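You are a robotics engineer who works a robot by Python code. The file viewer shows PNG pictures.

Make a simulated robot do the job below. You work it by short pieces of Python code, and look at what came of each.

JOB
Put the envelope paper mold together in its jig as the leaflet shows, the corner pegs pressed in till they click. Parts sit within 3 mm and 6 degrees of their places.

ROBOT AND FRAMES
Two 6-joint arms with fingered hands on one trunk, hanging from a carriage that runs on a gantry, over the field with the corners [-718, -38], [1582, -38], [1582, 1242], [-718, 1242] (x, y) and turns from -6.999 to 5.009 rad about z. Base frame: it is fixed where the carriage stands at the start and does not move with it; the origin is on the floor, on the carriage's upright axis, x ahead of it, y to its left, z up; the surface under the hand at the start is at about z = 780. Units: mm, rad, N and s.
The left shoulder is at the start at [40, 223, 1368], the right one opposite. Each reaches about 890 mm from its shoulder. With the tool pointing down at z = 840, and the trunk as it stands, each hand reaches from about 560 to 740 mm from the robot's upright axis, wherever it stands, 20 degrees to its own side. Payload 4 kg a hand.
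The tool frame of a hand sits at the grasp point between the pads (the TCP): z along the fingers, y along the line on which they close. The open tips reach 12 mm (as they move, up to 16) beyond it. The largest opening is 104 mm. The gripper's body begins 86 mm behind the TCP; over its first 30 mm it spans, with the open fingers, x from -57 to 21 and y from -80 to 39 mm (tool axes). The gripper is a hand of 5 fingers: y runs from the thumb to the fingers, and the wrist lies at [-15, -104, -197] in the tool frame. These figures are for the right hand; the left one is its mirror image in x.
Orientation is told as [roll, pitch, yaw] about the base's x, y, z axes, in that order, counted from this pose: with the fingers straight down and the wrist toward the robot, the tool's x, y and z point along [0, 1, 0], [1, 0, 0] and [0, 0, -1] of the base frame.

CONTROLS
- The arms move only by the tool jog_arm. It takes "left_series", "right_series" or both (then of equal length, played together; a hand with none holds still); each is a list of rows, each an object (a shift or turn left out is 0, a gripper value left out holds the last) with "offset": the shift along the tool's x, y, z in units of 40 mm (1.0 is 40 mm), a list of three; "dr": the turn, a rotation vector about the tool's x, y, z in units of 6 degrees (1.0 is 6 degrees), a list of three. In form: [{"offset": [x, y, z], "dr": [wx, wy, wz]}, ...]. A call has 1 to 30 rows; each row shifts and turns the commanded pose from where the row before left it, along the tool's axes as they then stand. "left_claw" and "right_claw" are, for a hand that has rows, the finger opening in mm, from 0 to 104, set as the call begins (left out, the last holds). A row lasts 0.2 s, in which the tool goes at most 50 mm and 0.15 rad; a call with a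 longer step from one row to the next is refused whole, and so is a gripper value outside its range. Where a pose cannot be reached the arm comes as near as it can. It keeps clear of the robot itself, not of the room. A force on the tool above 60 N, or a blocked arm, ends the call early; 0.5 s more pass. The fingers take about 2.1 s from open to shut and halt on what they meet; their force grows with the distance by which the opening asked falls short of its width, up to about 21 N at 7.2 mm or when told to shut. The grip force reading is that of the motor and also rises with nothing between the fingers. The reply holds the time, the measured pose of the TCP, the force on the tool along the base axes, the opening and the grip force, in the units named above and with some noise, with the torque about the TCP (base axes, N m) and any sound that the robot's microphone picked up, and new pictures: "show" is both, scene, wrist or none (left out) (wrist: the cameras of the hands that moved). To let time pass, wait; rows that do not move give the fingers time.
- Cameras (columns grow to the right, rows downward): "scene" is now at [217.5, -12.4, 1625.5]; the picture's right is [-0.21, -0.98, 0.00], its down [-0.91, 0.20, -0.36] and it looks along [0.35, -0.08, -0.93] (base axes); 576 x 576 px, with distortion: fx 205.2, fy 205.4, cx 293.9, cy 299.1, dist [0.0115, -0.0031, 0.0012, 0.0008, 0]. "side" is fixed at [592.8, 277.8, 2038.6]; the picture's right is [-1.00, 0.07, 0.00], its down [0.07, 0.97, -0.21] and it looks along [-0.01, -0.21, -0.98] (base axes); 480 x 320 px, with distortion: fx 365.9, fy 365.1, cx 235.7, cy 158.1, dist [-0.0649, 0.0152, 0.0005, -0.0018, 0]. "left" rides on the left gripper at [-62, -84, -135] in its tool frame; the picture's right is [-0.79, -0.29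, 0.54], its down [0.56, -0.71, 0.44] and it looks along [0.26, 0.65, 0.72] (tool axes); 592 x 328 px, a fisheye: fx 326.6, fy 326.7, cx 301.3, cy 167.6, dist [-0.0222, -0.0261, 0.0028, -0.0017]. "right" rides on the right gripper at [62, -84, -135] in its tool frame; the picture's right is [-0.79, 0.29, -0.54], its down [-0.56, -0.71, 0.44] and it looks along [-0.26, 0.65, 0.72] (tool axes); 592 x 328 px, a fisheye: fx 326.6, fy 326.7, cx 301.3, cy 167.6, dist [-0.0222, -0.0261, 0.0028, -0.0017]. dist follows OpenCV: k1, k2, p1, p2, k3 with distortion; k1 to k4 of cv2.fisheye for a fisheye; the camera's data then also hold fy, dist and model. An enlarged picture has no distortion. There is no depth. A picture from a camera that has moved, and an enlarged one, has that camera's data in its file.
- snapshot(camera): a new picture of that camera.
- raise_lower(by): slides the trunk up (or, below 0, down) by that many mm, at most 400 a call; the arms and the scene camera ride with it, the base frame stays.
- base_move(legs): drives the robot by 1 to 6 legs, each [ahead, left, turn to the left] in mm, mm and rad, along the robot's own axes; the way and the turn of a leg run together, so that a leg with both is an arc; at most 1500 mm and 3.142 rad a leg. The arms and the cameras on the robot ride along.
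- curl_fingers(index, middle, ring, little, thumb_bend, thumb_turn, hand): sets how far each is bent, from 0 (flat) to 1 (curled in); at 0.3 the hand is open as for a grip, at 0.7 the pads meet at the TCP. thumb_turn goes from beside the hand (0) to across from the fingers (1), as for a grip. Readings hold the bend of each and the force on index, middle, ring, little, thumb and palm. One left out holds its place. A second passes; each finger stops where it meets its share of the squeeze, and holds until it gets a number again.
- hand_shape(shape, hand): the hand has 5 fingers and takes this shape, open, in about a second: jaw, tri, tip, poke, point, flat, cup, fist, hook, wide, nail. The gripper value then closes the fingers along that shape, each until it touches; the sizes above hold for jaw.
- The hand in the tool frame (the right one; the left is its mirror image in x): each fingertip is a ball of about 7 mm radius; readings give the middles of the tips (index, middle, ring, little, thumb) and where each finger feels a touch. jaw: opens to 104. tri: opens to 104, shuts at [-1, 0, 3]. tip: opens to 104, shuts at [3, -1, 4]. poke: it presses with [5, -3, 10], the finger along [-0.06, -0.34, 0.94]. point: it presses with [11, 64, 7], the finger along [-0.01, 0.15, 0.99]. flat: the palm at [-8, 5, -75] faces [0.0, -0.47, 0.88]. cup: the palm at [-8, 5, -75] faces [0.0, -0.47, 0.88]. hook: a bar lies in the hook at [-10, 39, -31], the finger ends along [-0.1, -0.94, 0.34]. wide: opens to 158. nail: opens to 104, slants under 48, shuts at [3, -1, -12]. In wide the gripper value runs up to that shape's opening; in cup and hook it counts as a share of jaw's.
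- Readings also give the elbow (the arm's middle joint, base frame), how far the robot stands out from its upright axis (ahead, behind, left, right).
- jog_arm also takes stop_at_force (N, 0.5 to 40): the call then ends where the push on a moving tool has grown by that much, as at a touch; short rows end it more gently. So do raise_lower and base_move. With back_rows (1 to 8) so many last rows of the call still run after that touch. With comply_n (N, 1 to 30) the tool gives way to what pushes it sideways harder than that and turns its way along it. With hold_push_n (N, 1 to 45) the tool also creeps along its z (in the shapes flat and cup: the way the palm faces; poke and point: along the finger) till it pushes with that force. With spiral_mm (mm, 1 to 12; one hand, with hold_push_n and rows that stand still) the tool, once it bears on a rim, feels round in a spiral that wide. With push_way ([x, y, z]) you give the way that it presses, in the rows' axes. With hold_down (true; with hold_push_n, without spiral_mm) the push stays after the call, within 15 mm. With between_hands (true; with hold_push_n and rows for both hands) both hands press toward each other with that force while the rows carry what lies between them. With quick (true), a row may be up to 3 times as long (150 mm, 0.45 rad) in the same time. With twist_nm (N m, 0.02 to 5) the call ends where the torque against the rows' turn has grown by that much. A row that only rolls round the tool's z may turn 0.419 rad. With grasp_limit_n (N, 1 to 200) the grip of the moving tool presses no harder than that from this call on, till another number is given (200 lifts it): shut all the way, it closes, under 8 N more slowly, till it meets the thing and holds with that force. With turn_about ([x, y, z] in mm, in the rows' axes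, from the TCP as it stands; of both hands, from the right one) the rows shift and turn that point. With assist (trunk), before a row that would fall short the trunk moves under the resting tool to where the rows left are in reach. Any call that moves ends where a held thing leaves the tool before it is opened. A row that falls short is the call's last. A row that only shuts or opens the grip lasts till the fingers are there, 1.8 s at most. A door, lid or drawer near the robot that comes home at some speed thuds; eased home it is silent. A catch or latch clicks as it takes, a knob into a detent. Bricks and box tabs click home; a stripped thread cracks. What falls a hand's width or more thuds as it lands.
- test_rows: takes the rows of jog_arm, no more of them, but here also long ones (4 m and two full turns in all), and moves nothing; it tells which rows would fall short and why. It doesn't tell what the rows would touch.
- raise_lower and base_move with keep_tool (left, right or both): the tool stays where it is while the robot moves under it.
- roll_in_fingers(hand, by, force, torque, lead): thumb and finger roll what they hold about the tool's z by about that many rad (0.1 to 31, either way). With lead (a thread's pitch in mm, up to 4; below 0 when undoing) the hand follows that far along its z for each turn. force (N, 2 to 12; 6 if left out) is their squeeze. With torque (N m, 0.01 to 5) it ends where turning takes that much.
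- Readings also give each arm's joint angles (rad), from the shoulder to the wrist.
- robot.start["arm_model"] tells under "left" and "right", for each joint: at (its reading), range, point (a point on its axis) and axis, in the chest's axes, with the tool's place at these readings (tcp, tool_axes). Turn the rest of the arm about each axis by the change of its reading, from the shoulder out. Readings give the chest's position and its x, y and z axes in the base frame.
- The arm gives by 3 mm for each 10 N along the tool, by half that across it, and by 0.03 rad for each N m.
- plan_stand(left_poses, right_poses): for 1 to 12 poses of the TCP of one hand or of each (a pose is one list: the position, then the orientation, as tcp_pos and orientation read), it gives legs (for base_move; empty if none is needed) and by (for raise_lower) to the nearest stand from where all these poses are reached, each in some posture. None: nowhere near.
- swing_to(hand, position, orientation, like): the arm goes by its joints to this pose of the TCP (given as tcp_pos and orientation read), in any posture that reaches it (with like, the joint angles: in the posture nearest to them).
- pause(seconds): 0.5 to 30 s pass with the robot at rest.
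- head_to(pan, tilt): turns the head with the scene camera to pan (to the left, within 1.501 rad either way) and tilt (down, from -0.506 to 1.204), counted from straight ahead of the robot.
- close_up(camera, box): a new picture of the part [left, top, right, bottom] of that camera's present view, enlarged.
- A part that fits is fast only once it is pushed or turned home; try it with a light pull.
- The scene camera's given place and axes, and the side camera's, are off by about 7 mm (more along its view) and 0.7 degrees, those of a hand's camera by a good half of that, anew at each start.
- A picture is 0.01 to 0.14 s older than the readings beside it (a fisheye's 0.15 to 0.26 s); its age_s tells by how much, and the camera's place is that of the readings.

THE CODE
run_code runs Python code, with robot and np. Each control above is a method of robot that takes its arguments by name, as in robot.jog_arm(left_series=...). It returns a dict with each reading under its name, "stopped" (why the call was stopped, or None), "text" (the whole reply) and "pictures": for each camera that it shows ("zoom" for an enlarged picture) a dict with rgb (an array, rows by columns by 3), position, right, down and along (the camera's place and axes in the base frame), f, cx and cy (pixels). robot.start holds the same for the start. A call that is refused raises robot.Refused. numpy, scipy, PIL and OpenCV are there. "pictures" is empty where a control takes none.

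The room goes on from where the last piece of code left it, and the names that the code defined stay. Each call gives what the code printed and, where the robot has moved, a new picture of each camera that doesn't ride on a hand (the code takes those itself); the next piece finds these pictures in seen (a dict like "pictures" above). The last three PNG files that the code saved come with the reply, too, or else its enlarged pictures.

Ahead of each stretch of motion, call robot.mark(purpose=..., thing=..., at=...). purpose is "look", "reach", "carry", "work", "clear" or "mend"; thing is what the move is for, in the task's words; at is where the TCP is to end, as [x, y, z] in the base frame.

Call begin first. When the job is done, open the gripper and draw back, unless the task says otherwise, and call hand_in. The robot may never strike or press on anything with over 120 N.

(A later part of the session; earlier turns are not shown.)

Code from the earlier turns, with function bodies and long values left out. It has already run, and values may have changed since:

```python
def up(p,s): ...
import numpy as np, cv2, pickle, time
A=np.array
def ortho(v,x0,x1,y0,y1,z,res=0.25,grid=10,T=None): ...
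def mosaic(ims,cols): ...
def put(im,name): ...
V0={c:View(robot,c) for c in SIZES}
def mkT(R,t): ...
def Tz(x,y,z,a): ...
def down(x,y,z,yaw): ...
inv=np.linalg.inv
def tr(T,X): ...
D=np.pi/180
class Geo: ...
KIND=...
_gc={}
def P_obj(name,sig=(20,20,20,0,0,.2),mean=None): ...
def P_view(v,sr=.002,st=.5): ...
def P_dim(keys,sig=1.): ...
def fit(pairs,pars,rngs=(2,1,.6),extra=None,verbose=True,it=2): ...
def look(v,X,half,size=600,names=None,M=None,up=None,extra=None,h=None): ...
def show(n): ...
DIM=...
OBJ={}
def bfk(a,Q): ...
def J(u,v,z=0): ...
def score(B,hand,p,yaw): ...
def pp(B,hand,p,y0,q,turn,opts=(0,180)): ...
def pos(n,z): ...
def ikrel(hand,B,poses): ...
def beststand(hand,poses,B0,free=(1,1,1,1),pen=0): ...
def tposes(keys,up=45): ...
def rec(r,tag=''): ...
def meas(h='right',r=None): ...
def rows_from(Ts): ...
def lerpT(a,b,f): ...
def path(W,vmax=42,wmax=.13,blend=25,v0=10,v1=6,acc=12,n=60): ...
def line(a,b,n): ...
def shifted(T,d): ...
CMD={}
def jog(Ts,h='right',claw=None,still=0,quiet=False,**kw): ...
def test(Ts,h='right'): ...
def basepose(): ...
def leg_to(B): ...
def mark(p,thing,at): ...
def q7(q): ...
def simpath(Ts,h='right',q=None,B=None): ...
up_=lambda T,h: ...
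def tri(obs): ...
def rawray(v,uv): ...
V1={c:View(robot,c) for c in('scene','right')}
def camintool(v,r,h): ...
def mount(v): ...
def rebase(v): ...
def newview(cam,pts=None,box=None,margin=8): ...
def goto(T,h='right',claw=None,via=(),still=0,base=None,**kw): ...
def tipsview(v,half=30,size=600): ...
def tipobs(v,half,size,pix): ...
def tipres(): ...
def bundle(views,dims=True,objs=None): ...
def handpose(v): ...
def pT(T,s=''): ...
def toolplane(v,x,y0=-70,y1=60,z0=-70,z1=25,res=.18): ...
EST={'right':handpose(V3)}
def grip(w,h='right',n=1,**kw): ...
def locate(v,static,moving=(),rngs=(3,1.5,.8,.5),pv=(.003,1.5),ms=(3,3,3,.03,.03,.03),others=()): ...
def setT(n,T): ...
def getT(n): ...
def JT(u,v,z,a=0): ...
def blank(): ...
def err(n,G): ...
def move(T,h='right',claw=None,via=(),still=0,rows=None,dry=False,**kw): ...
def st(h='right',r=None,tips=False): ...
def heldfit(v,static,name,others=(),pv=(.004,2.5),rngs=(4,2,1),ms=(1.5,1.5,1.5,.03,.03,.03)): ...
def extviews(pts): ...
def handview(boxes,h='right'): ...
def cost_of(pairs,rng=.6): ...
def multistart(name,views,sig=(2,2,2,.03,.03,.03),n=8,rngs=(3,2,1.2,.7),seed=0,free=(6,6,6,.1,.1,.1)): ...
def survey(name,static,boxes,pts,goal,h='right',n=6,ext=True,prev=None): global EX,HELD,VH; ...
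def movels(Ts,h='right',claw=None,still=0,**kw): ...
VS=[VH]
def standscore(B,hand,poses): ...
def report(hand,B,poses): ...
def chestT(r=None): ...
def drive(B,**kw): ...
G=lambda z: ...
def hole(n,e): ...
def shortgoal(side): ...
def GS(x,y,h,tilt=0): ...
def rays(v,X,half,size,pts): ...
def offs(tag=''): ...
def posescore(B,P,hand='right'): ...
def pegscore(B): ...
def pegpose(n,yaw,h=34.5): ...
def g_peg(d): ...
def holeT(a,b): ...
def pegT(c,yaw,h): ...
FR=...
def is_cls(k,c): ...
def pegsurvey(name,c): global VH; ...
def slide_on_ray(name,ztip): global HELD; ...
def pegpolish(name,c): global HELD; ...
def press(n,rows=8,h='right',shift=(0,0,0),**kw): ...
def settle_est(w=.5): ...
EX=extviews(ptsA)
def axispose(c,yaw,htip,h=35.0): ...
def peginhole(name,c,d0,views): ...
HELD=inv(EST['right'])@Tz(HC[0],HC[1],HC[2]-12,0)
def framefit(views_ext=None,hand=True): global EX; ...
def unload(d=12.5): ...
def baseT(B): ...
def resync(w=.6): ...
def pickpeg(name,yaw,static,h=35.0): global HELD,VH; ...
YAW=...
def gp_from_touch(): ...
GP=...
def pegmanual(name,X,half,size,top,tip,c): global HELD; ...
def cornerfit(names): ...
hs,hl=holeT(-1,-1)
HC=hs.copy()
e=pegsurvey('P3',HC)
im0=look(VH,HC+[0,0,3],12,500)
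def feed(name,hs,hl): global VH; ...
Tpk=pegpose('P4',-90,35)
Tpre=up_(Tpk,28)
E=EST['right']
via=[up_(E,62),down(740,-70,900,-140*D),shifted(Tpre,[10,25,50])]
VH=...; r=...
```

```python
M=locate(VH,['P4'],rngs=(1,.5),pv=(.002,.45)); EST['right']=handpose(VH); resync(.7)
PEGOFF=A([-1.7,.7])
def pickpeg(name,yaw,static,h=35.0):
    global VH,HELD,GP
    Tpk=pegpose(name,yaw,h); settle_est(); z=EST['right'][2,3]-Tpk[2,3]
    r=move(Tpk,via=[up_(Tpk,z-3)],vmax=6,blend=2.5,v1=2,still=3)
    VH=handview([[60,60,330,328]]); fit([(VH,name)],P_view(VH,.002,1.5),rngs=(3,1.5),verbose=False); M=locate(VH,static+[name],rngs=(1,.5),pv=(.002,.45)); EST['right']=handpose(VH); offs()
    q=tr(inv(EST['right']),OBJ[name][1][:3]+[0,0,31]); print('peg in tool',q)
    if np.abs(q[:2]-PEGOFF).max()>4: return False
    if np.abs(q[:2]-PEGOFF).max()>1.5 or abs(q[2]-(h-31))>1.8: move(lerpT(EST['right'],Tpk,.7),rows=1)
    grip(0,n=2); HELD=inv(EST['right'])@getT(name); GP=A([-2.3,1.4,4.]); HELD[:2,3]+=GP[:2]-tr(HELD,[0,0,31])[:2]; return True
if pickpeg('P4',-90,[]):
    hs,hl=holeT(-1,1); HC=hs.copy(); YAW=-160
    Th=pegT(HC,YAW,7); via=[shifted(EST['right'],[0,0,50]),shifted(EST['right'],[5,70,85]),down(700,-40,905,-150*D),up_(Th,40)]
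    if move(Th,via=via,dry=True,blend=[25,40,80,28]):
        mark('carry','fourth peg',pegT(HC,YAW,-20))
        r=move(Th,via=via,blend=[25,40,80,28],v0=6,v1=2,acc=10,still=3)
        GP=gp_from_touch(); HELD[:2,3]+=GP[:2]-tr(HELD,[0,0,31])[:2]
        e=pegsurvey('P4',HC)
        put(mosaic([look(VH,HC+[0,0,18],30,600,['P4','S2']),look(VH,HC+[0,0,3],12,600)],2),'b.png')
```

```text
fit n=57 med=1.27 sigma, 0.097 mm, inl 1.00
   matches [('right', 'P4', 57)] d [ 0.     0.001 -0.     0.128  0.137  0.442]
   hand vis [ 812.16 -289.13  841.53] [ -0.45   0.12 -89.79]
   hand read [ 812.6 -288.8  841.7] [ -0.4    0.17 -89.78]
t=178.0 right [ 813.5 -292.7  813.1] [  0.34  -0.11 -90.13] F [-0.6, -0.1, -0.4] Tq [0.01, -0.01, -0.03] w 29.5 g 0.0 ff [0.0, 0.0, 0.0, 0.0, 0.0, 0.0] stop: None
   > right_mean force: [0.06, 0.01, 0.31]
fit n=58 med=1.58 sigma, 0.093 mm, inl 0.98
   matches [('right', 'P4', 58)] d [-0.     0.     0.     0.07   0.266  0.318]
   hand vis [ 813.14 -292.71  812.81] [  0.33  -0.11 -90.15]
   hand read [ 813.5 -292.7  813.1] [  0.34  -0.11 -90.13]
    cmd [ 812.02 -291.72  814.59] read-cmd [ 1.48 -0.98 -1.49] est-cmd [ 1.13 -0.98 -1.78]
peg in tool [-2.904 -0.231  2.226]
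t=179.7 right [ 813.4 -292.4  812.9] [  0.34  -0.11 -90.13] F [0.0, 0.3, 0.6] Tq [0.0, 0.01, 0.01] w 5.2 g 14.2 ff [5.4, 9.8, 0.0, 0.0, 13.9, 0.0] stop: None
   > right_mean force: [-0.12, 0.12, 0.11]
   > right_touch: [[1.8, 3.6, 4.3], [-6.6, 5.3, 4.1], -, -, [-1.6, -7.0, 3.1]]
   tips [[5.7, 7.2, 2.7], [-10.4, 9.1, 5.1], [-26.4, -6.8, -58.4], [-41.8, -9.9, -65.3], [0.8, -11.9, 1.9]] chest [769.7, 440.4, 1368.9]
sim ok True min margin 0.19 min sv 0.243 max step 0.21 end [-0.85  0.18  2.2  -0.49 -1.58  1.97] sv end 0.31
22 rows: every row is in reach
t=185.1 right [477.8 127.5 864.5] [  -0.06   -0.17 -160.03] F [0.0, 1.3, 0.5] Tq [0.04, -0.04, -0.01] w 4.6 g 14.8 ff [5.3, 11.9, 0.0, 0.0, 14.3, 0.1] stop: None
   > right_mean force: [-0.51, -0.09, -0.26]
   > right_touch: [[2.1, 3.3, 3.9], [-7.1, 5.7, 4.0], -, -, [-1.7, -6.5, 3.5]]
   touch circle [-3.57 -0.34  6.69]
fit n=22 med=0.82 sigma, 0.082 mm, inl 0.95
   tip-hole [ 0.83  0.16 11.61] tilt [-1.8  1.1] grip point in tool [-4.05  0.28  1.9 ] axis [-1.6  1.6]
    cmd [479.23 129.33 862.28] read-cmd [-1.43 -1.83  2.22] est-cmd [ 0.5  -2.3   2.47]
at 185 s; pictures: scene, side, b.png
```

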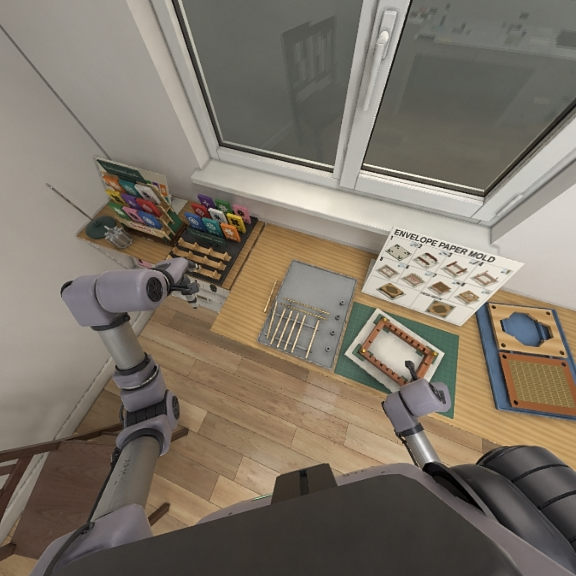

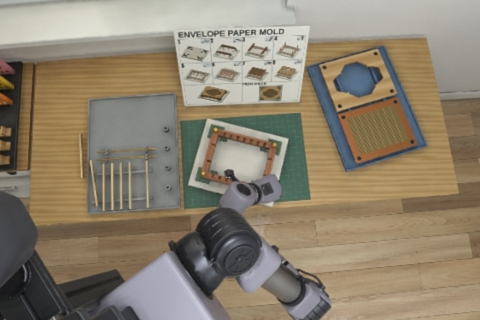

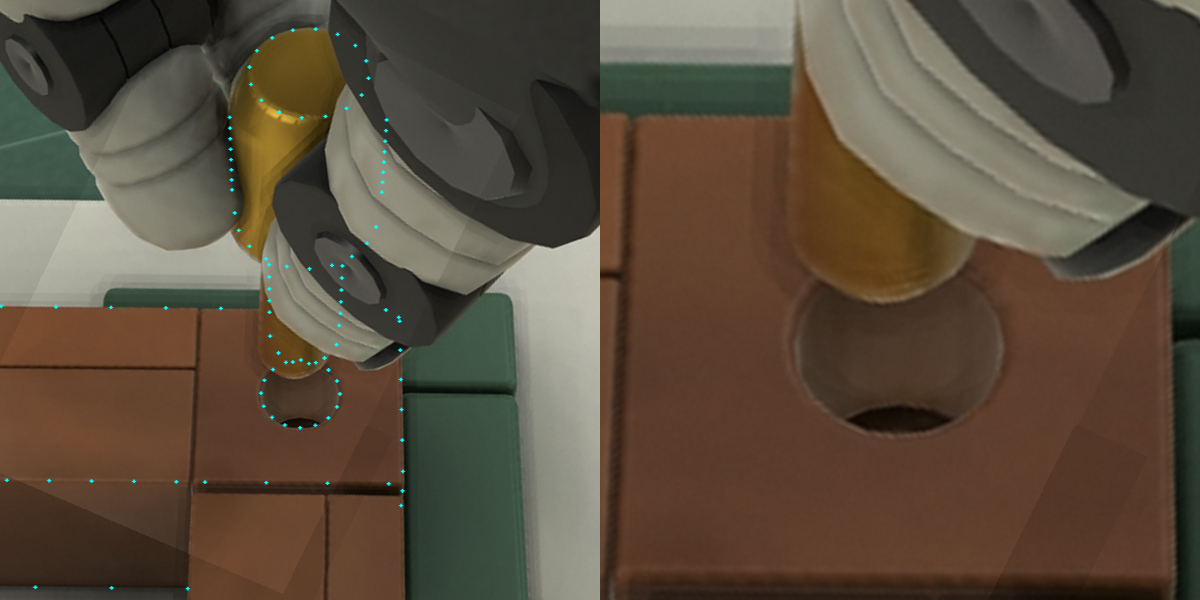

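```python
cornerfit(['S2','L1']); hs,hl=holeT(-1,1); HC=hs.copy(); print(hs,hl-hs)
GP=A([-3.7,.2,2.5])
pegmanual('P4',HC+[0,0,18],30,600,(308,72),(294,351),HC); e=pegpolish('P4',HC); im1=look(VH,HC+[0,0,18],30,500,['P4'])
resync(1.)
r=move(pegT(HC,YAW,3),vmax=4,v1=2,still=3)
e=pegsurvey('P4',HC); im0=look(VH,HC+[0,0,3],12,500,['P4'])
if np.linalg.norm(e[:2])<1.5:
    mark('work','fourth peg',pegT(HC,YAW,-21.5))
    feed('P4',hs,hl)
put(mosaic([im1,im0,look(VH,HC+[0,0,10],26,500,['S2'])],3),'b.png')
```

```text
[478.208 130.063 820.27 ] [  0.721  -0.227 -13.2  ]
fit n=24 med=0.48 sigma, 0.039 mm, inl 1.00
   tip-hole [ 2.31 -1.59 11.7 ] tilt [-4.3  3.8] grip point in tool [-3.64  0.22  1.85] axis [-5.  3.]
t=186.4 right [479.1 126.8 855.2] [  -4.41   -2.92 -159.86] F [-0.7, 0.0, -0.1] Tq [0.01, -0.01, -0.03] w 4.6 g 14.5 ff [5.3, 11.9, 0.0, 0.1, 14.2, 0.1] stop: None
   > right_mean force: [-0.16, -0.26, -0.24]
   > right_touch: [[1.9, 3.2, 3.9], [-7.8, 4.9, 3.9], -, -, [-0.9, -6.5, 3.0]]
fit n=26 med=0.48 sigma, 0.039 mm, inl 1.00
   tip-hole [-0.39  0.54  1.74] tilt [-0.1  0.4] grip point in tool [-3.63  0.21  1.85] axis [-4.9  3. ]
    cmd [479.79 126.61 855.78] read-cmd [-0.69  0.19 -0.58] est-cmd [-0.49  0.77 -1.23]
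t=189.0 right [480.9 125.4 838.9] [  -4.98   -3.09 -159.97] F [-1.1, 0.8, 2.8] Tq [-0.01, -0.01, -0.01] w 3.3 g 20.6 ff [7.7, 16.8, 0.0, 0.0, 20.4, 0.0] stop: None
   > right_mean force: [-0.23, 0.05, 2.79]
   > right_touch: [[3.0, 2.3, 3.6], [-7.8, 6.2, 3.7], -, -, [-0.4, -5.9, 3.6]]
    cmd [480.62 125.74 839.52] read-cmd [ 0.28 -0.34 -0.62] est-cmd [0.59 0.1  0.11]
   tip depth by the hand [  1.39  -0.72 -13.15]
at 189 s; pictures: scene, side, b.png
```

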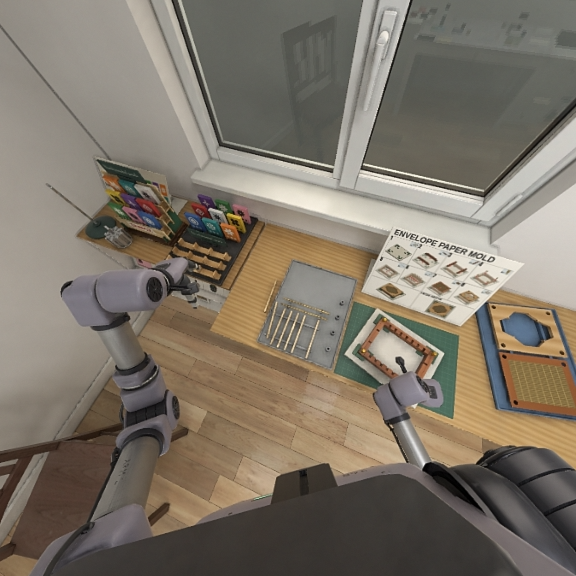

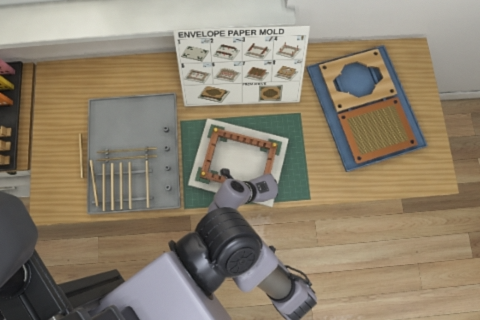

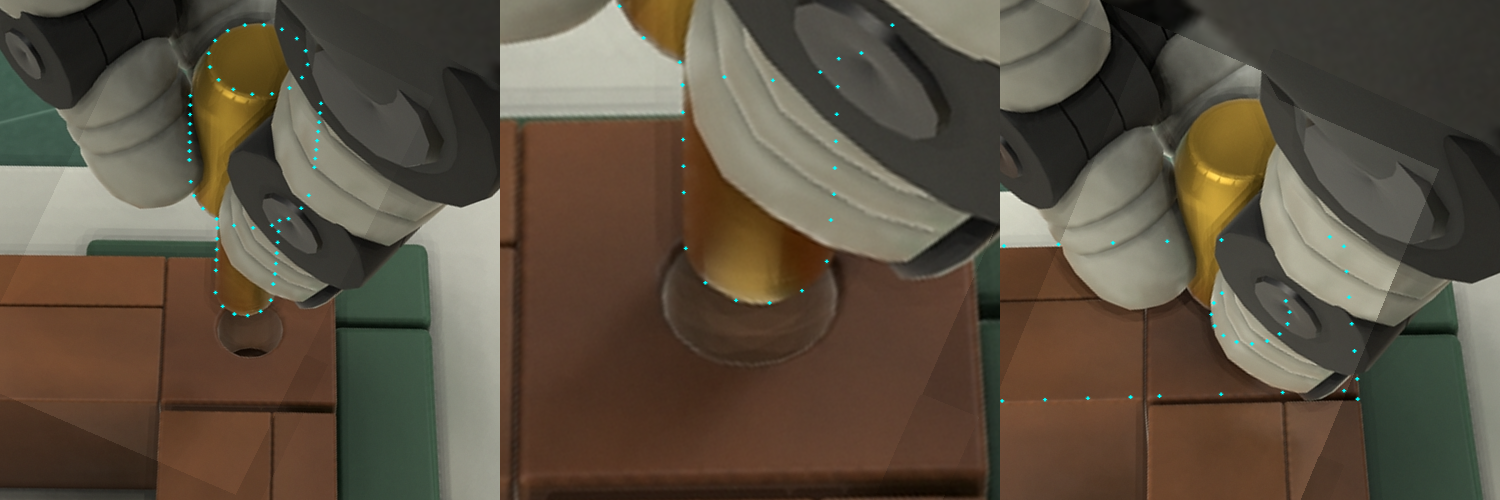

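```python
r=press(25,9,shift=(-.4,.3,0))
snapped='snap' in r['text']
VH=handview([[60,60,330,328]]); fit([(VH,k) for k in FR],P_view(VH,.003,2),rngs=(3,2,1,.6)); EST['right']=handpose(VH)
peginhole('P4',HC,-20,[VH])
put(mosaic([look(VH,hs+[0,0,8],22,600,['P4','S2'])],1),'b.png')
```

```text
t=191.0 right [480.9 125.4 833.7] [  -4.76   -2.86 -159.8 ] F [3.2, 4.0, 24.5] Tq [0.1, -0.23, 0.02] w 3.6 g 21.1 ff [9.3, 18.1, 0.1, 0.0, 38.8, 0.1] stop: None
   > right_mean force: [1.42, 3.0, 22.1]
   > right_touch: [[2.4, 3.9, 3.1], [-7.8, 6.3, 4.5], -, -, [0.0, -9.7, 5.9]]
   sank 5.2
fit n=229 med=1.01 sigma, 0.074 mm, inl 0.97
   score 12 tip-hole [ -0.34   0.72 -17.96] tilt [ 1.6 -2.9] grip point in tool [-4.28  0.87  0.73]
at 191 s; pictures: scene, side, b.png
```

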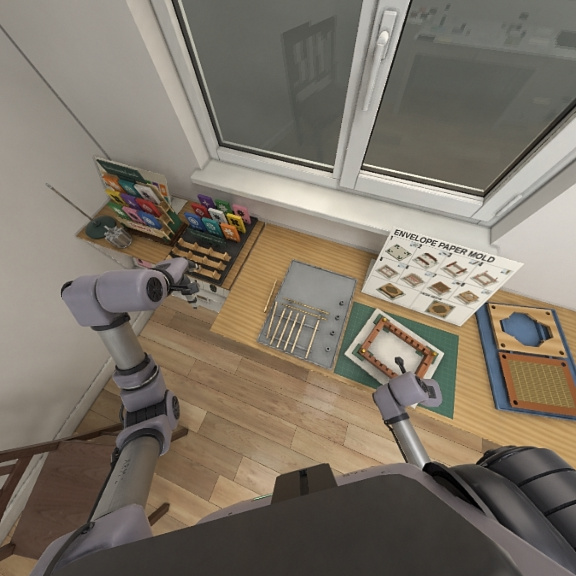

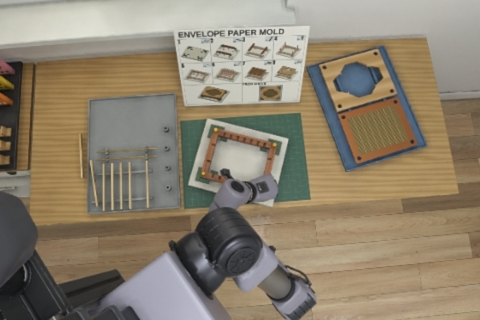

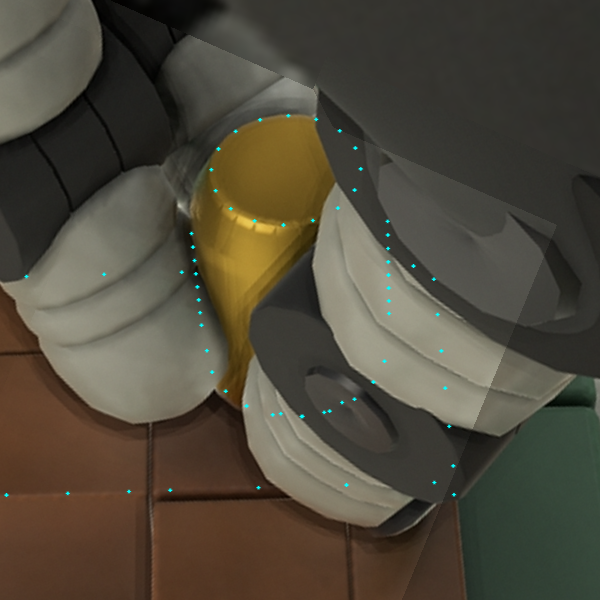

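```python
mark('mend','fourth peg',axispose(HC,YAW,-18,36.3))
r=unload(11)
r=grip(22)
VH=handview([[60,60,330,328]]); fit([(VH,k) for k in FR],P_view(VH,.003,2),rngs=(3,2,1,.6)); EST['right']=handpose(VH); CMD['right']=meas(); resync(1.)
peginhole('P4',HC,-18,[VH]); dep=OBJ['P4'][1][2]-HC[2]
PEGOFF=A([-2.,1.]); Tn=axispose(HC+np.r_[(hl-hs)[:2]*.4,0],YAW,dep,36.3); pT(EST['right']); pT(Tn)
im0=look(VH,hs+[0,0,8],22,500,['P4'])
r=move(Tn,rows=3,still=3)
VH=handview([[60,60,330,328]]); fit([(VH,k) for k in FR],P_view(VH,.003,2),rngs=(3,2,1,.6)); EST['right']=handpose(VH); offs()
peginhole('P4',HC,-18,[VH])
put(mosaic([im0,look(VH,hs+[0,0,8],22,500,['P4','S2'])],2),'b.png')
```

```text
t=192.5 right [479.  125.6 837.3] [  -4.98   -3.04 -159.68] F [0.1, 0.3, -1.6] Tq [0.01, 0.0, 0.01] w 3.2 g 15.0 ff [7.5, 10.7, 0.0, 0.1, 13.6, 0.1] stop: None
   > right_mean force: [0.48, -0.35, -1.29]
   > right_touch: [[2.7, 3.4, 3.6], [-7.0, 6.0, 5.6], -, -, [-0.1, -6.7, 2.9]]
t=194.1 right [479.  125.4 837.5] [  -4.98   -3.04 -159.68] F [-0.5, -0.8, -0.8] Tq [0.02, -0.01, 0.0] w 24.3 g 0.0 ff [0.1, 0.1, 0.1, 0.0, 0.0, 0.0] stop: None
   > right_mean force: [0.1, -0.16, -0.56]
   tips [[6.7, 17.8, 3.9], [-9.5, 18.1, 4.5], [-25.9, -7.1, -55.9], [-42.6, -8.6, -61.6], [-0.4, -18.3, 3.2]] chest [769.7, 440.4, 1368.9]
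fit n=225 med=0.99 sigma, 0.070 mm, inl 0.93
   score 26 tip-hole [  0.06   0.12 -17.45] tilt [ 1.1 -0.9] grip point in tool [-3.89 -0.33  2.7 ]
 [480.08 125.74 836.16] [  -5.09   -2.89 -159.88]
 [480.12 128.43 839.12] [   0.    0. -160.]
t=195.4 right [480.  130.9 838.9] [   0.17    0.11 -159.91] F [-0.8, -0.2, 0.2] Tq [0.02, 0.01, 0.03] w 24.3 g 0.1 ff [0.0, 0.0, 0.0, 0.1, 0.0, 0.1] stop: None
   > right_mean force: [-0.43, -0.22, -0.24]
fit n=257 med=0.78 sigma, 0.058 mm, inl 0.95
    cmd [480.12 128.43 839.12] read-cmd [-0.12  2.47 -0.22] est-cmd [0.65 1.38 0.07]
   score 25 tip-hole [  0.22  -0.21 -18.08] tilt [ 0.4 -0.2] grip point in tool [-0.68  2.02  5.99]
at 195 s; pictures: scene, side, b.png
```

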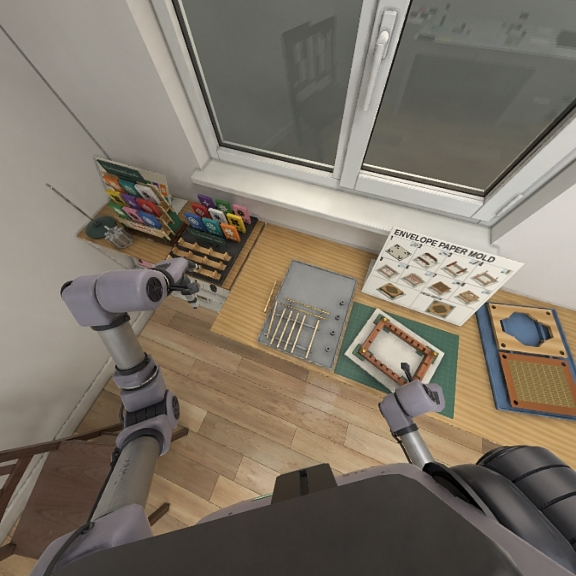

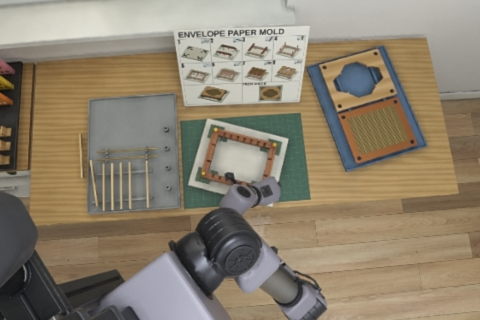

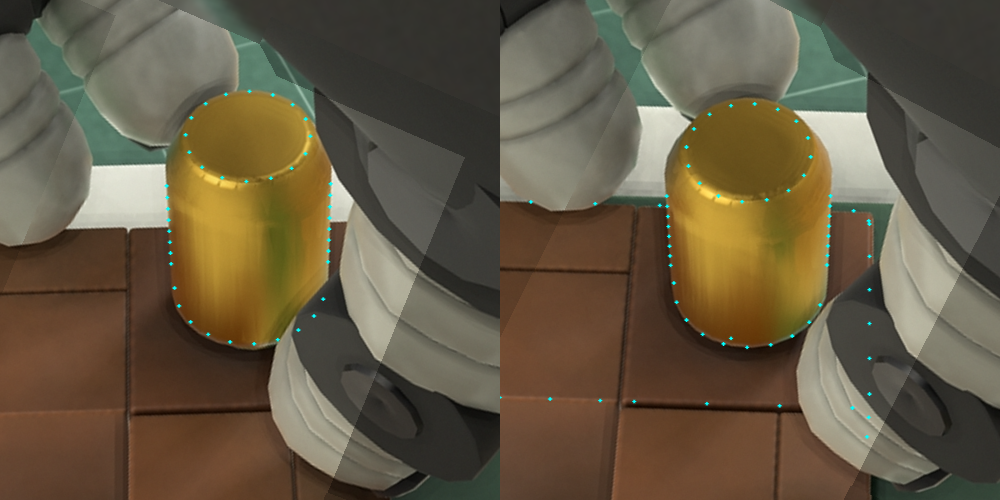

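```python
E=EST['right']; r=movels([E@Tz(.8,.8,.6,0)])
r=grip(0,n=2)
mark('work','fourth peg',up_(EST['right'],-4))
r=press(27,9)
snapped='snap' in r['text']
VH=handview([[60,60,330,328]]); fit([(VH,k) for k in FR],P_view(VH,.003,2),rngs=(3,2,1,.6)); EST['right']=handpose(VH)
peginhole('P4',HC,-20,[VH])
put(mosaic([look(VH,hs+[0,0,8],22,600,['P4','S2'])],1),'b.png')
```

```text
t=196.0 right [479.7 129.5 837.4] [   0.17    0.11 -160.03] F [0.3, 0.1, -0.2] Tq [-0.01, 0.01, -0.02] w 24.3 g 0.2 ff [0.1, 0.1, 0.0, 0.1, 0.0, 0.0] stop: None
t=197.5 right [479.9 129.7 837.2] [   0.17    0.11 -159.91] F [1.2, -0.5, 0.1] Tq [0.01, 0.0, 0.04] w 8.3 g 14.8 ff [6.0, 6.7, 0.0, 0.1, 12.2, 0.1] stop: None
   > right_mean force: [-0.17, -0.11, -0.01]
   > right_touch: [[3.7, 6.3, 3.9], [-6.1, 5.6, 4.3], -, -, [0.0, -6.5, 2.4]]
   tips [[6.4, 9.5, 3.8], [-10.7, 7.7, 3.5], [-25.8, -6.9, -58.1], [-41.6, -10.2, -64.8], [-0.2, -10.5, 2.3]] chest [769.8, 440.4, 1368.9]
t=199.4 right [478.9 128.8 832. ] [   0.11   -0.23 -159.91] F [1.1, 3.8, 26.5] Tq [0.07, 0.04, -0.03] w 9.0 g 21.0 ff [10.0, 16.6, 0.1, 0.1, 30.3, 0.0] stop: None
   > right_mean force: [1.01, 3.88, 20.55]
   > right_touch: [[2.9, 5.9, 3.2], [-7.0, 4.4, 6.9], -, -, [1.2, -7.6, 4.5]]
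   > heard: snap
   sank 5.2
fit n=227 med=1.41 sigma, 0.092 mm, inl 0.95
   score 19 tip-hole [ -0.06   0.27 -20.9 ] tilt [ 0.3 -1.2] grip point in tool [-1.16  0.99  2.4 ]
at 199 s; pictures: scene, side, b.png
```

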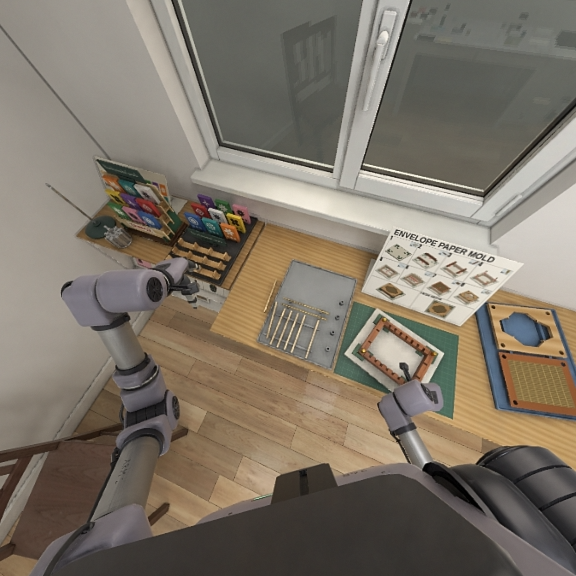

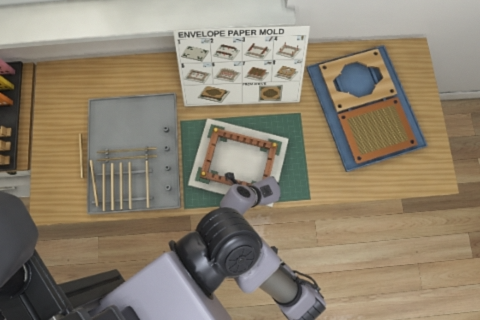

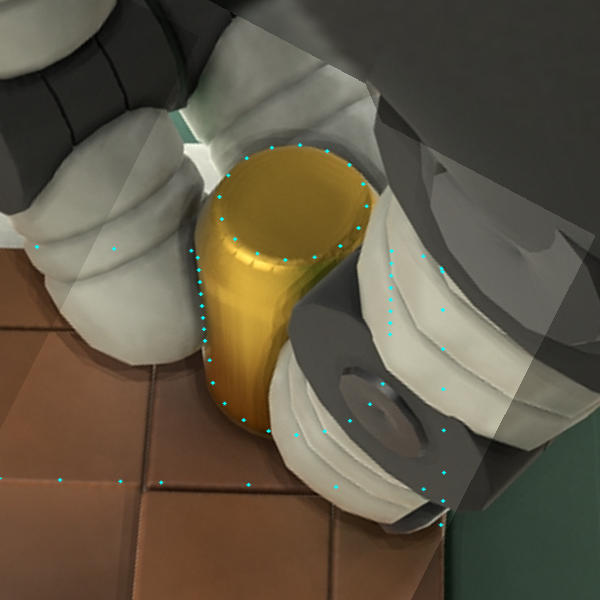

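```python
r=unload(13)
setT('P4',Tz(HC[0],HC[1],HC[2]-21.7,0))
mark('clear','fourth peg',up_(EST['right'],40))
r=grip(28); CMD['right']=meas(); EST['right']=meas()
for n in('W1','W2','R1','R2','R3','R4','R5','R6','R7'): show(n)
def grp(kind,o=0):
    if kind=='W': P=[[*pos('W1',801),-90],[*pos('W2',801),-90],[*J(0,30,16),-109],[*J(0,-30,16),-109]]
    else: P=[[*pos('R1',808),o],[*pos('R5',808),o],[*pos('R6',808),o+8],[*pos('R7',792),o+3.5],[*J(72,0,25),o-19],[*J(-72,0,25),o-19],[*J(0,0,25),o-19]]
    return P+[[p[0],p[1],p[2]+45,p[3]] for p in P]
res=[]
for z in(1368,1440):
  for x in(850,925,1000,1075,1150):
    for y in(400,460,520,580,640):
        for hd in(-50,-60,-70,-80,-90,-100):
            B=[x,y,hd,z]; s=posescore(B,grp('W')+grp('R',0)+grp('R',-180)); res.append((B,s[:8].min(),s[8:22].min(),s[22:].min()))
for f,nm in((lambda t:t[1],'W'),(lambda t:t[2],'R0'),(lambda t:t[3],'R180'),(lambda t:min(t[1],t[2]),'W+R0'),(lambda t:min(t[1],t[3]),'W+R180')):
    print(nm,[(t[0],np.round(t[1:],1).tolist()) for t in sorted(res,key=f)[::-1][:3]])
blank()
```

```text
t=200.9 right [478.2 129.3 834.8] [   0.06    0.   -159.91] F [0.2, -0.6, 0.0] Tq [-0.03, 0.02, 0.01] w 7.8 g 14.8 ff [6.7, 8.1, 0.0, 0.1, 13.6, 0.1] stop: None
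   > right_mean force: [0.62, 0.04, 0.12]
   > right_touch: [[3.9, 6.6, 3.6], [-5.9, 6.3, 4.6], -, -, [-0.4, -6.3, 1.7]]
t=202.6 right [478.1 129.3 835. ] [   0.06    0.11 -159.91] F [-0.7, 0.8, 0.1] Tq [-0.04, -0.01, -0.03] w 27.9 g 0.1 ff [0.1, 0.1, 0.1, 0.1, 0.0, 0.1] stop: None
   > right_mean force: [0.21, -0.08, -0.27]
   tips [[7.4, 21.4, 3.9], [-9.9, 20.7, 3.8], [-25.9, -7.8, -56.7], [-41.7, -10.2, -61.9], [0.1, -21.8, 3.3]] chest [769.7, 440.4, 1368.9]
W1    [945.11 -19.22 797.24] [ 0.    0.   -0.06]
W2    [943.44 -47.25 797.24] [ 0.    0.   -0.06]
R1    [870.69  78.54 795.63] [0.   0.   0.01]
R2    [930.72  78.47 795.58] [ 0.    0.   -0.03]
R3    [960.69  78.45 795.59] [ 0.    0.   -0.03]
R4    [990.7   78.45 795.58] [ 0.    0.   -0.03]
R5    [1020.72   78.41  795.52] [ 0.    0.   -0.02]
R6    [1054.74   61.25  795.49] [0.   0.   8.19]
R7    [1107.62  -43.74  778.97] [0.   0.   3.57]
W [([925, 640, -60, 1368], [1.4, -1.0, -1.0]), ([925, 640, -50, 1440], [1.2, -1.0, -1.0]), ([1000, 640, -70, 1368], [1.2, -1.0, -1.0])]
R0 [([1000, 520, -70, 1368], [0.1, 0.3, -1.0]), ([1000, 460, -60, 1440], [0.4, 0.3, -1.0]), ([925, 520, -50, 1440], [0.6, 0.2, -1.0])]
R180 [([1075, 520, -50, 1440], [-1.0, -1.0, 0.4]), ([1150, 460, -50, 1440], [-1.0, -1.0, 0.2]), ([1150, 520, -60, 1368], [-1.0, -1.0, 0.2])]
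W+R0 [([1000, 460, -60, 1440], [0.4, 0.3, -1.0]), ([925, 520, -50, 1440], [0.6, 0.2, -1.0]), ([1000, 520, -70, 1368], [0.1, 0.3, -1.0])]
W+R180 [([1150, 640, -100, 1440], [-1.0, -1.0, -1.0]), ([1150, 640, -90, 1440], [-1.0, -1.0, -1.0]), ([1150, 640, -80, 1440], [-1.0, -1.0, -1.0])]
at 203 s; pictures: scene, side, z.png
```

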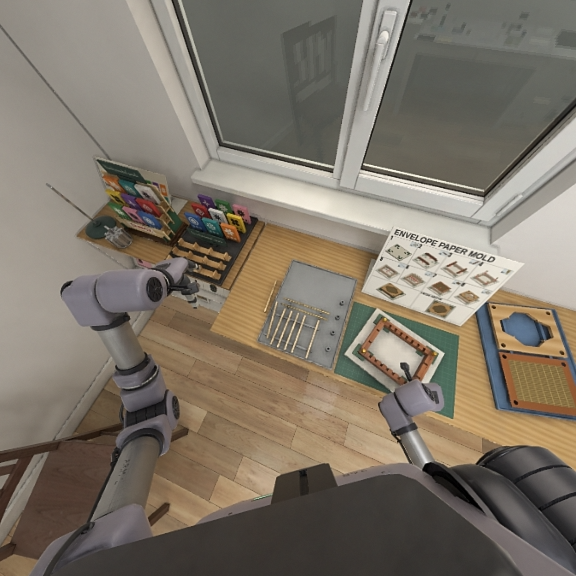

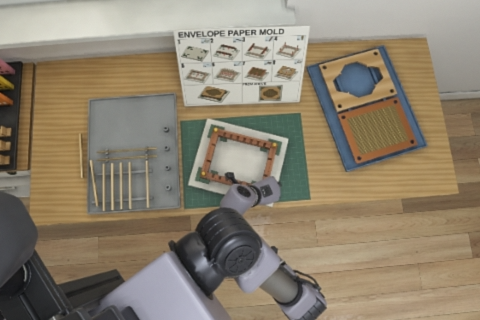

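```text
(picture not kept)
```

```python
res=[]
for z in(1320,1380,1440,1500):
  for x in range(400,1101,70):
    for y in(340,400,460,520,580,640):
        for hd in range(-80,1,10):
            B=[x,y,hd,z]; s=posescore(B,grp('R',0)); res.append((B,np.minimum(s[:7],s[7:])))
for idx,nm in(([0,1,2,3,4,5,6],'all'),([0,1,4,5,6],'R1-5'),([1,2,3,4,6],'R5-7,+u'),([0,1,5,6],'R1-5,-u')):
    print(nm)
    for t in sorted(res,key=lambda t:-t[1][idx].min())[:4]: print('   ',t[0],t[1].round(1))
blank()
```

```text
all
    [1030, 520, -70, 1320] [1.8 1.  0.7 1.  0.9 0.7 0.7]
    [960, 460, -60, 1440] [2.3 0.3 0.3 0.9 1.  1.  1.1]
    [960, 520, -60, 1380] [2.1 1.  0.9 1.4 0.7 0.2 0.5]
    [1030, 460, -70, 1380] [1.8 0.3 0.1 0.5 1.1 0.8 0.9]
R1-5
    [820, 580, -50, 1440] [ 2.4  1.2  1.3 -1.   1.3  1.1  1.1]
    [750, 580, -40, 1500] [ 1.8  1.  -1.  -1.   1.   1.2  0.9]
    [820, 640, -60, 1380] [ 2.1  0.9 -1.  -1.   1.6  1.3  1.5]
    [890, 580, -60, 1380] [ 2.4  0.8  0.8 -1.   1.6  0.9  1.2]
R5-7,+u
    [1030, 460, -60, 1440] [ 2.   1.4  1.2  1.6  1.2 -1.   0.9]
    [1030, 520, -60, 1380] [ 1.8  2.1  1.9  1.9  0.8 -1.   0.9]
    [1030, 580, -70, 1320] [ 2.1  1.3  1.1  1.   1.2 -1.   0.8]
    [1030, 520, -70, 1380] [ 2.3  1.   0.8  1.1  1.4 -1.   1. ]
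R1-5,-u
    [820, 580, -50, 1440] [ 2.4  1.2  1.3 -1.   1.3  1.1  1.1]
    [750, 580, -40, 1500] [ 1.8  1.  -1.  -1.   1.   1.2  0.9]
    [820, 640, -60, 1380] [ 2.1  0.9 -1.  -1.   1.6  1.3  1.5]
    [890, 580, -60, 1380] [ 2.4  0.8  0.8 -1.   1.6  0.9  1.2]
at 203 s; pictures: z.png
```

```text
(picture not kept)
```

```python
for z,fr in((1368,0),(1340,1)):
    B,s=beststand('right',grp('R',0),[1000,520,-65,z],free=(1,1,1,fr)); B,s=beststand('right',grp('R',0),B,free=(1,1,1,fr)); print(B,s,posescore(B,grp('R',0)).round(1),posescore(B,grp('W')).round(1))
for B in([925,620,-60,1368],[960,620,-64,1368],[990,600,-66,1368]): print(B,posescore(B,grp('W')).round(1))
blank()
```

```text
[ 965.248  558.404  -61.556 1368.   ] 0.8934948629598937 [2.5 1.4 1.3 1.  1.4 0.9 1.2 2.2 1.4 1.2 1.5 1.2 0.8 0.9] [1.  1.2 1.5 1.6 0.9 1.2 0.5 1. ]
[ 953.511  538.764  -58.147 1401.777] 0.9451155063837924 [2.4 1.4 1.3 1.  1.5 0.9 1.2 2.3 1.4 1.3 1.6 1.1 0.9 1. ] [1.  1.3 1.5 1.5 0.9 1.2 0.8 1.2]
[925, 620, -60, 1368] [1.3 1.5 2.  1.9 1.2 1.5 1.4 1.7]
[960, 620, -64, 1368] [1.3 1.5 2.  1.9 1.2 1.5 1.6 1.8]
[990, 600, -66, 1368] [1.2 1.5 1.8 1.8 1.2 1.4 1.4 1.7]
at 203 s; pictures: z.png
```

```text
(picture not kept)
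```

```python
B4=A([965,566,-62.3,1368])
def wirepose(n,dx=.8):
    p=OBJ[n][1]; return down(p[0]+dx,p[1]-.3,p[2]+3.6,p[5]-90*D)
Tpk=wirepose('W2'); Tpre=up_(Tpk,24)
Tmid=baseT(basepose())@inv(baseT(B4))@shifted(Tpre,[-40,0,60]); pT(Tmid)
E=EST['right']; via=[up_(E,55),down(620,-20,892,-150*D)]
if move(Tmid,via=via,dry=True,blend=[25,60]):
    mark('reach','first wire',Tpk)
    r=move(Tmid,via=via,blend=[25,60],v1=12)
    r=drive(B4); EST['right']=CMD['right'].copy()
    if move(Tpre,via=[up_(Tpre,30)],dry=True):
        r=move(Tpre,via=[up_(Tpre,30)],claw=14,v1=2,acc=7,still=3)
        RIBS=['R1','R2','R3','R4','R5','R6','R7']
        VH=handview([[0,30,330,328]]); M=locate(VH,['W1','W2']+RIBS,rngs=(4,2,1,.5),pv=(.002,2)); EST['right']=handpose(VH); offs()
        framefit(hand=False)
        PEGS={'P1':(1,1),'P2':(1,-1),'P3':(-1,-1),'P4':(-1,1)}
        for n,c in PEGS.items():
            fit([(w,n) for w,_ in EX],P_obj(n,(1,1,2,0,0,0)),rngs=(1.5,1,.6),verbose=False); print(n,OBJ[n][1][:3]-holeT(*c)[0])
        put(mosaic([look(VH,tr(EST['right'],[35,0,20]),70,600,['W1','W2']),look(EX[0][0],J(0,0,20),150,600)],2),'b.png')
```

```text
[ 761.16 -176.09  884.84] [  0.    0.  -85.2]
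sim ok True min margin 0.23 min sv 0.270 max step 0.14 end [ 0.12  0.06  1.65 -0.25 -1.2   0.52] sv end 0.45
19 rows: every row is in reach
t=206.6 right [ 761.5 -175.9  884.3] [ -0.34  -0.17 -85.2 ] F [-0.3, 0.2, -0.1] Tq [0.03, -0.01, 0.01] w 27.9 g 0.1 ff [0.0, 0.1, 0.1, 0.1, 0.1, 0.0] stop: None
stand [ 962.8    564.8    -62.502 1367.5  ] None
t=208.6 right [901.9 -49.  885.7] [ -0.4   -0.06 -90.41] F [0.3, 0.2, 0.0] Tq [-0.02, 0.0, -0.02] w 27.9 g 0.0 ff [0.0, 0.0, 0.0, 0.0, 0.1, 0.0] stop: None
sim ok True min margin 0.36 min sv 0.401 max step 0.07 end [ 0.16 -0.04  1.4  -0.38 -1.    0.59] sv end 0.40
6 rows: every row is in reach
t=210.6 right [944.5 -48.5 826.2] [ -0.4   -0.06 -90.41] F [0.1, 0.4, -0.2] Tq [-0.02, 0.02, 0.0] w 14.7 g 0.1 ff [0.0, 0.0, 0.0, 0.0, 0.0, 0.0] stop: None
   > right_mean force: [-0.19, -0.09, -0.08]
fit n=439 med=0.76 sigma, 0.057 mm, inl 1.00
   matches [('right', 'W1', 66), ('right', 'W2', 47), ('right', 'R2', 30), ('right', 'R3', 57), ('right', 'R4', 57), ('right', 'R5', 56), ('right', 'R6', 56), ('right', 'R7', 70)] d [ 0.002 -0.001  0.001 -0.274  0.259 -0.059]
   hand vis [944.91 -48.37 825.93] [ -0.29  -0.11 -90.38]
   hand read [944.5 -48.5 826.2] [ -0.4   -0.06 -90.41]
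    cmd [944.24 -47.55 824.84] read-cmd [ 0.26 -0.95  1.36] est-cmd [ 0.67 -0.82  1.09]
fit n=1418 med=0.33 sigma, 0.079 mm, inl 0.96
   corner 1 1 upper [104.07  79.68  25.4 ] lower-upper (base) [-0.69  0.1 ]
   corner 1 -1 upper [104.42 -78.32  25.39] lower-upper (base) [-0.41 -0.31]
   corner -1 1 upper [-104.67   79.76   25.17] lower-upper (base) [-0.12 -0.5 ]
   corner -1 -1 upper [-104.43  -78.24   25.37] lower-upper (base) [ 0.45 -0.4 ]
P1 [ -0.467  -0.077 -22.257]
P2 [ -0.292  -0.094 -21.871]
P3 [  0.298  -0.305 -21.513]
P4 [ -0.168  -0.316 -21.46 ]
at 211 s; pictures: scene, side, b.png
```

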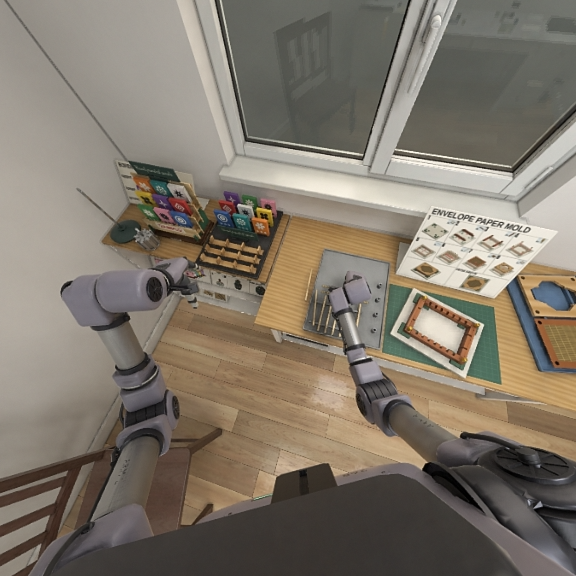

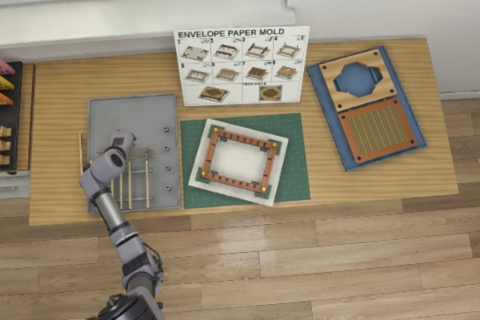

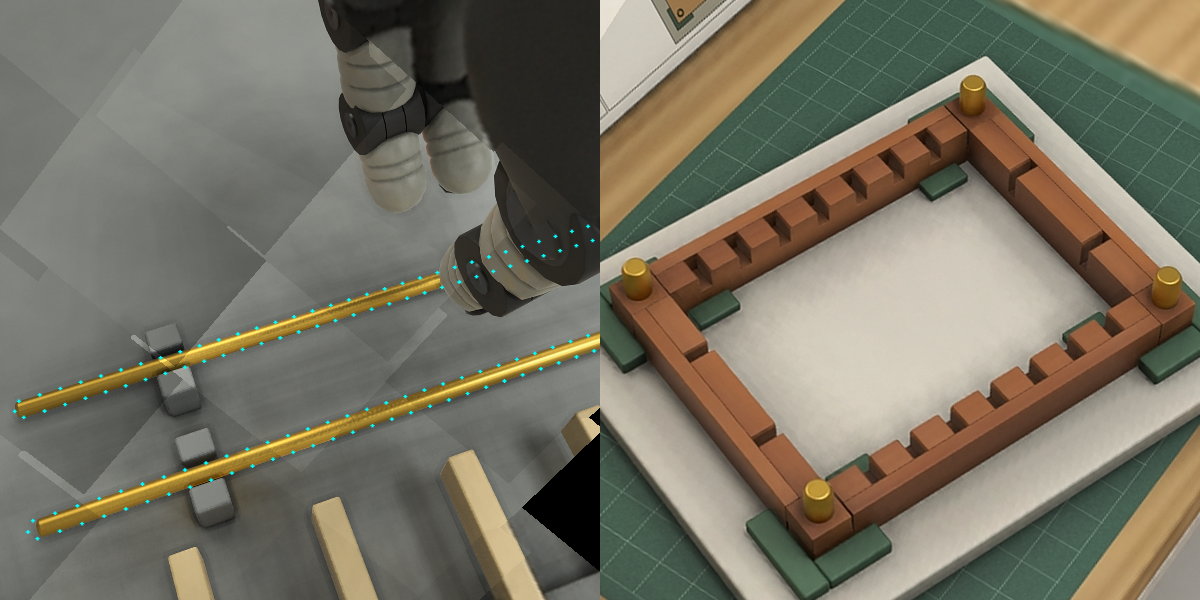

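```python
def g_wire(d):
    g=Geo(); r=d['wr'];L=d['wL']; g.sil([-L+1,0,0],[L-1,0,0],45,r)
    f=np.arange(12)*np.pi/6
    for e in(-1,1):
        g.P.append(np.c_[np.full(12,e*L),(r-.1)*np.cos(f),(r-.1)*np.sin(f)]); g.T.append(np.c_[0*f,-np.sin(f),np.cos(f)]); g.r.append(np.zeros(12)); g.w.append(np.full(12,.8))
    g.B(-L+.05,L-.05,-r*.7,r*.7,-r*.7,r*.7); return g.done()
KIND['wire']=(g_wire,'brass'); _gc.clear()
OBJ['W1'][1][0]=943.5; DIM['wL']=105.
pv=[(v,n) for v in(VH,V0['side'],V0['scene'],V0['right'],V0['left'],V1['right'],V1['scene']) for n in('W1','W2')]
M=fit(pv,P_dim(['wL','wr'],1)+P_obj('W1',(2,1,1,0,0,.01))+P_obj('W2',(2,1,1,0,0,.01)),rngs=(1.5,1,.6)); show('W1'); show('W2'); print(DIM['wL'],DIM['wr'])
# front faces of the rails, seen square on
def face(v,n,x0,x1,res=.12):
    F=getT(n)@mkT(A([[1,0,0],[0,0,-1],[0,1,0]],float),[0,-10.9,0]); return ortho(v,x0,x1,-2,30,0,res=res,grid=5,T=F)
ims=[face(EX[0][0],'S2',-45,45),face(EX[0][0],'L2',-45,45),face(VS[0],'L2',20,110) ,face(EX[1][0],'L2',-45,45)]
put(mosaic(ims[:2]+[ims[3],ortho(EX[1][0],-45,45,-16,16,25.9,res=.12,grid=5,T=getT('S2'))],2),'a.png')
```

```text
fit n=1399 med=0.66 sigma, 0.094 mm, inl 0.87
W1    [942.82 -19.23 797.21] [ 0.    0.   -0.05]
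W2    [942.75 -47.23 797.23] [ 0.    0.   -0.05]
105.5761297378578 1.9266969505496363
at 211 s; pictures: a.png
```

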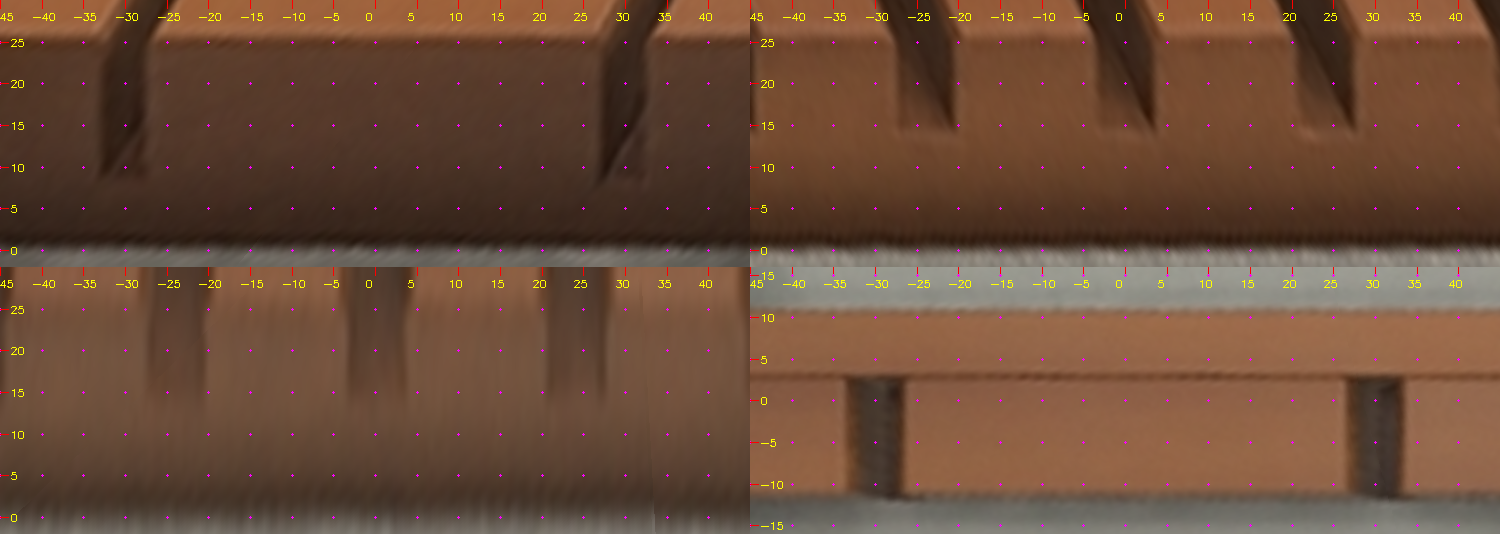

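```python
DIM.update(nd=11.5,sd=17.3); _gc.clear()
Tpk=wirepose('W2'); settle_est(.6)
r=move(Tpk,via=[up_(Tpk,20)],vmax=6,blend=3,v1=2,still=3,stop_at_force=3)
VH=handview([[0,30,330,328]]); M=locate(VH,['W1','W2']+RIBS,rngs=(3,1.5,1,.5),pv=(.002,1.5)); EST['right']=handpose(VH); offs()
q=tr(inv(EST['right']),OBJ['W2'][1][:3]); print('wire in tool',q)
if abs(q[2]-3.6)>1.2 or abs(q[1])>2: move(lerpT(EST['right'],Tpk,.8),rows=1)
r=grip(0,n=2)
HELD=inv(EST['right'])@getT('W2')
VH=handview([[0,30,330,328],[340,230,460,328]]); M=locate(VH,['W1']+RIBS,['W2'],rngs=(2,1,.5),pv=(.002,1.5),ms=(1,2,2,0,.02,.02)); EST['right']=handpose(VH); HELD=inv(EST['right'])@getT('W2'); print(HELD.round(3))
put(up(VH.raw,2),'a.png')
```

```text
t=212.4 right [943.9 -48.8 800.3] [ -0.06   0.   -89.95] F [-0.9, -0.1, 0.3] Tq [0.03, -0.02, 0.02] w 14.7 g 0.0 ff [0.0, 0.0, 0.0, 0.1, 0.0, 0.0] stop: None
   > right_mean force: [0.26, -0.16, 0.19]
fit n=418 med=0.85 sigma, 0.059 mm, inl 1.00
   matches [('right', 'W1', 67), ('right', 'W2', 57), ('right', 'R2', 19), ('right', 'R3', 50), ('right', 'R4', 54), ('right', 'R5', 53), ('right', 'R6', 50), ('right', 'R7', 68)] d [ 0.002 -0.004 -0.     0.531 -0.484 -1.36 ]
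   hand vis [944.73 -48.51 801.55] [  0.11   0.03 -89.81]
   hand read [943.9 -48.8 800.3] [ -0.06   0.   -89.95]
    cmd [943.14 -47.04 800.18] read-cmd [ 0.76 -1.76  0.12] est-cmd [ 1.58 -1.47  1.37]
wire in tool [-1.987 -1.282  4.315]
t=214.2 right [943.9 -48.5 800.2] [  0.17   0.11 -89.78] F [0.3, 0.8, 0.0] Tq [-0.03, -0.04, 0.03] w 0.0 g 20.8 ff [9.5, 9.9, 0.0, 0.0, 19.7, 0.0] stop: None
   > right_mean force: [-0.01, 0.07, -0.12]
   > right_touch: [[6.1, 0.8, 2.5], [-9.6, 1.0, 2.1], -, -, [-0.3, -2.6, 3.2]]
   tips [[6.0, 6.1, 4.4], [-9.4, 4.6, 4.4], [-26.6, -7.2, -61.8], [-42.1, -10.2, -66.6], [-0.2, -6.8, 2.3]] chest [963.2, 565.1, 1367.5]
fit n=458 med=0.92 sigma, 0.064 mm, inl 0.99
   matches [('right', 'W1', 85), ('right', 'R2', 21), ('right', 'R3', 50), ('right', 'R4', 54), ('right', 'R5', 53), ('right', 'R6', 50), ('right', 'R7', 69), ('right', 'W2', 76)] d [ 0.     0.001 -0.001 -0.407 -0.543 -1.233]
    W2 [943.49 -47.95 797.  ] [ 0.    1.19 -1.23] sd [0.543 0.406 0.656 0.011 0.007]
   hand vis [944.73 -48.08 801.22] [  0.12   0.07 -89.76]
   hand read [943.9 -48.5 800.2] [  0.17   0.11 -89.78]
[[ 0.999  0.026  0.023 -1.251]
 [ 0.026 -1.    -0.001 -0.131]
 [ 0.023  0.001 -1.     4.221]
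 [ 0.     0.     0.     1.   ]]
at 214 s; pictures: scene, side, a.png
```

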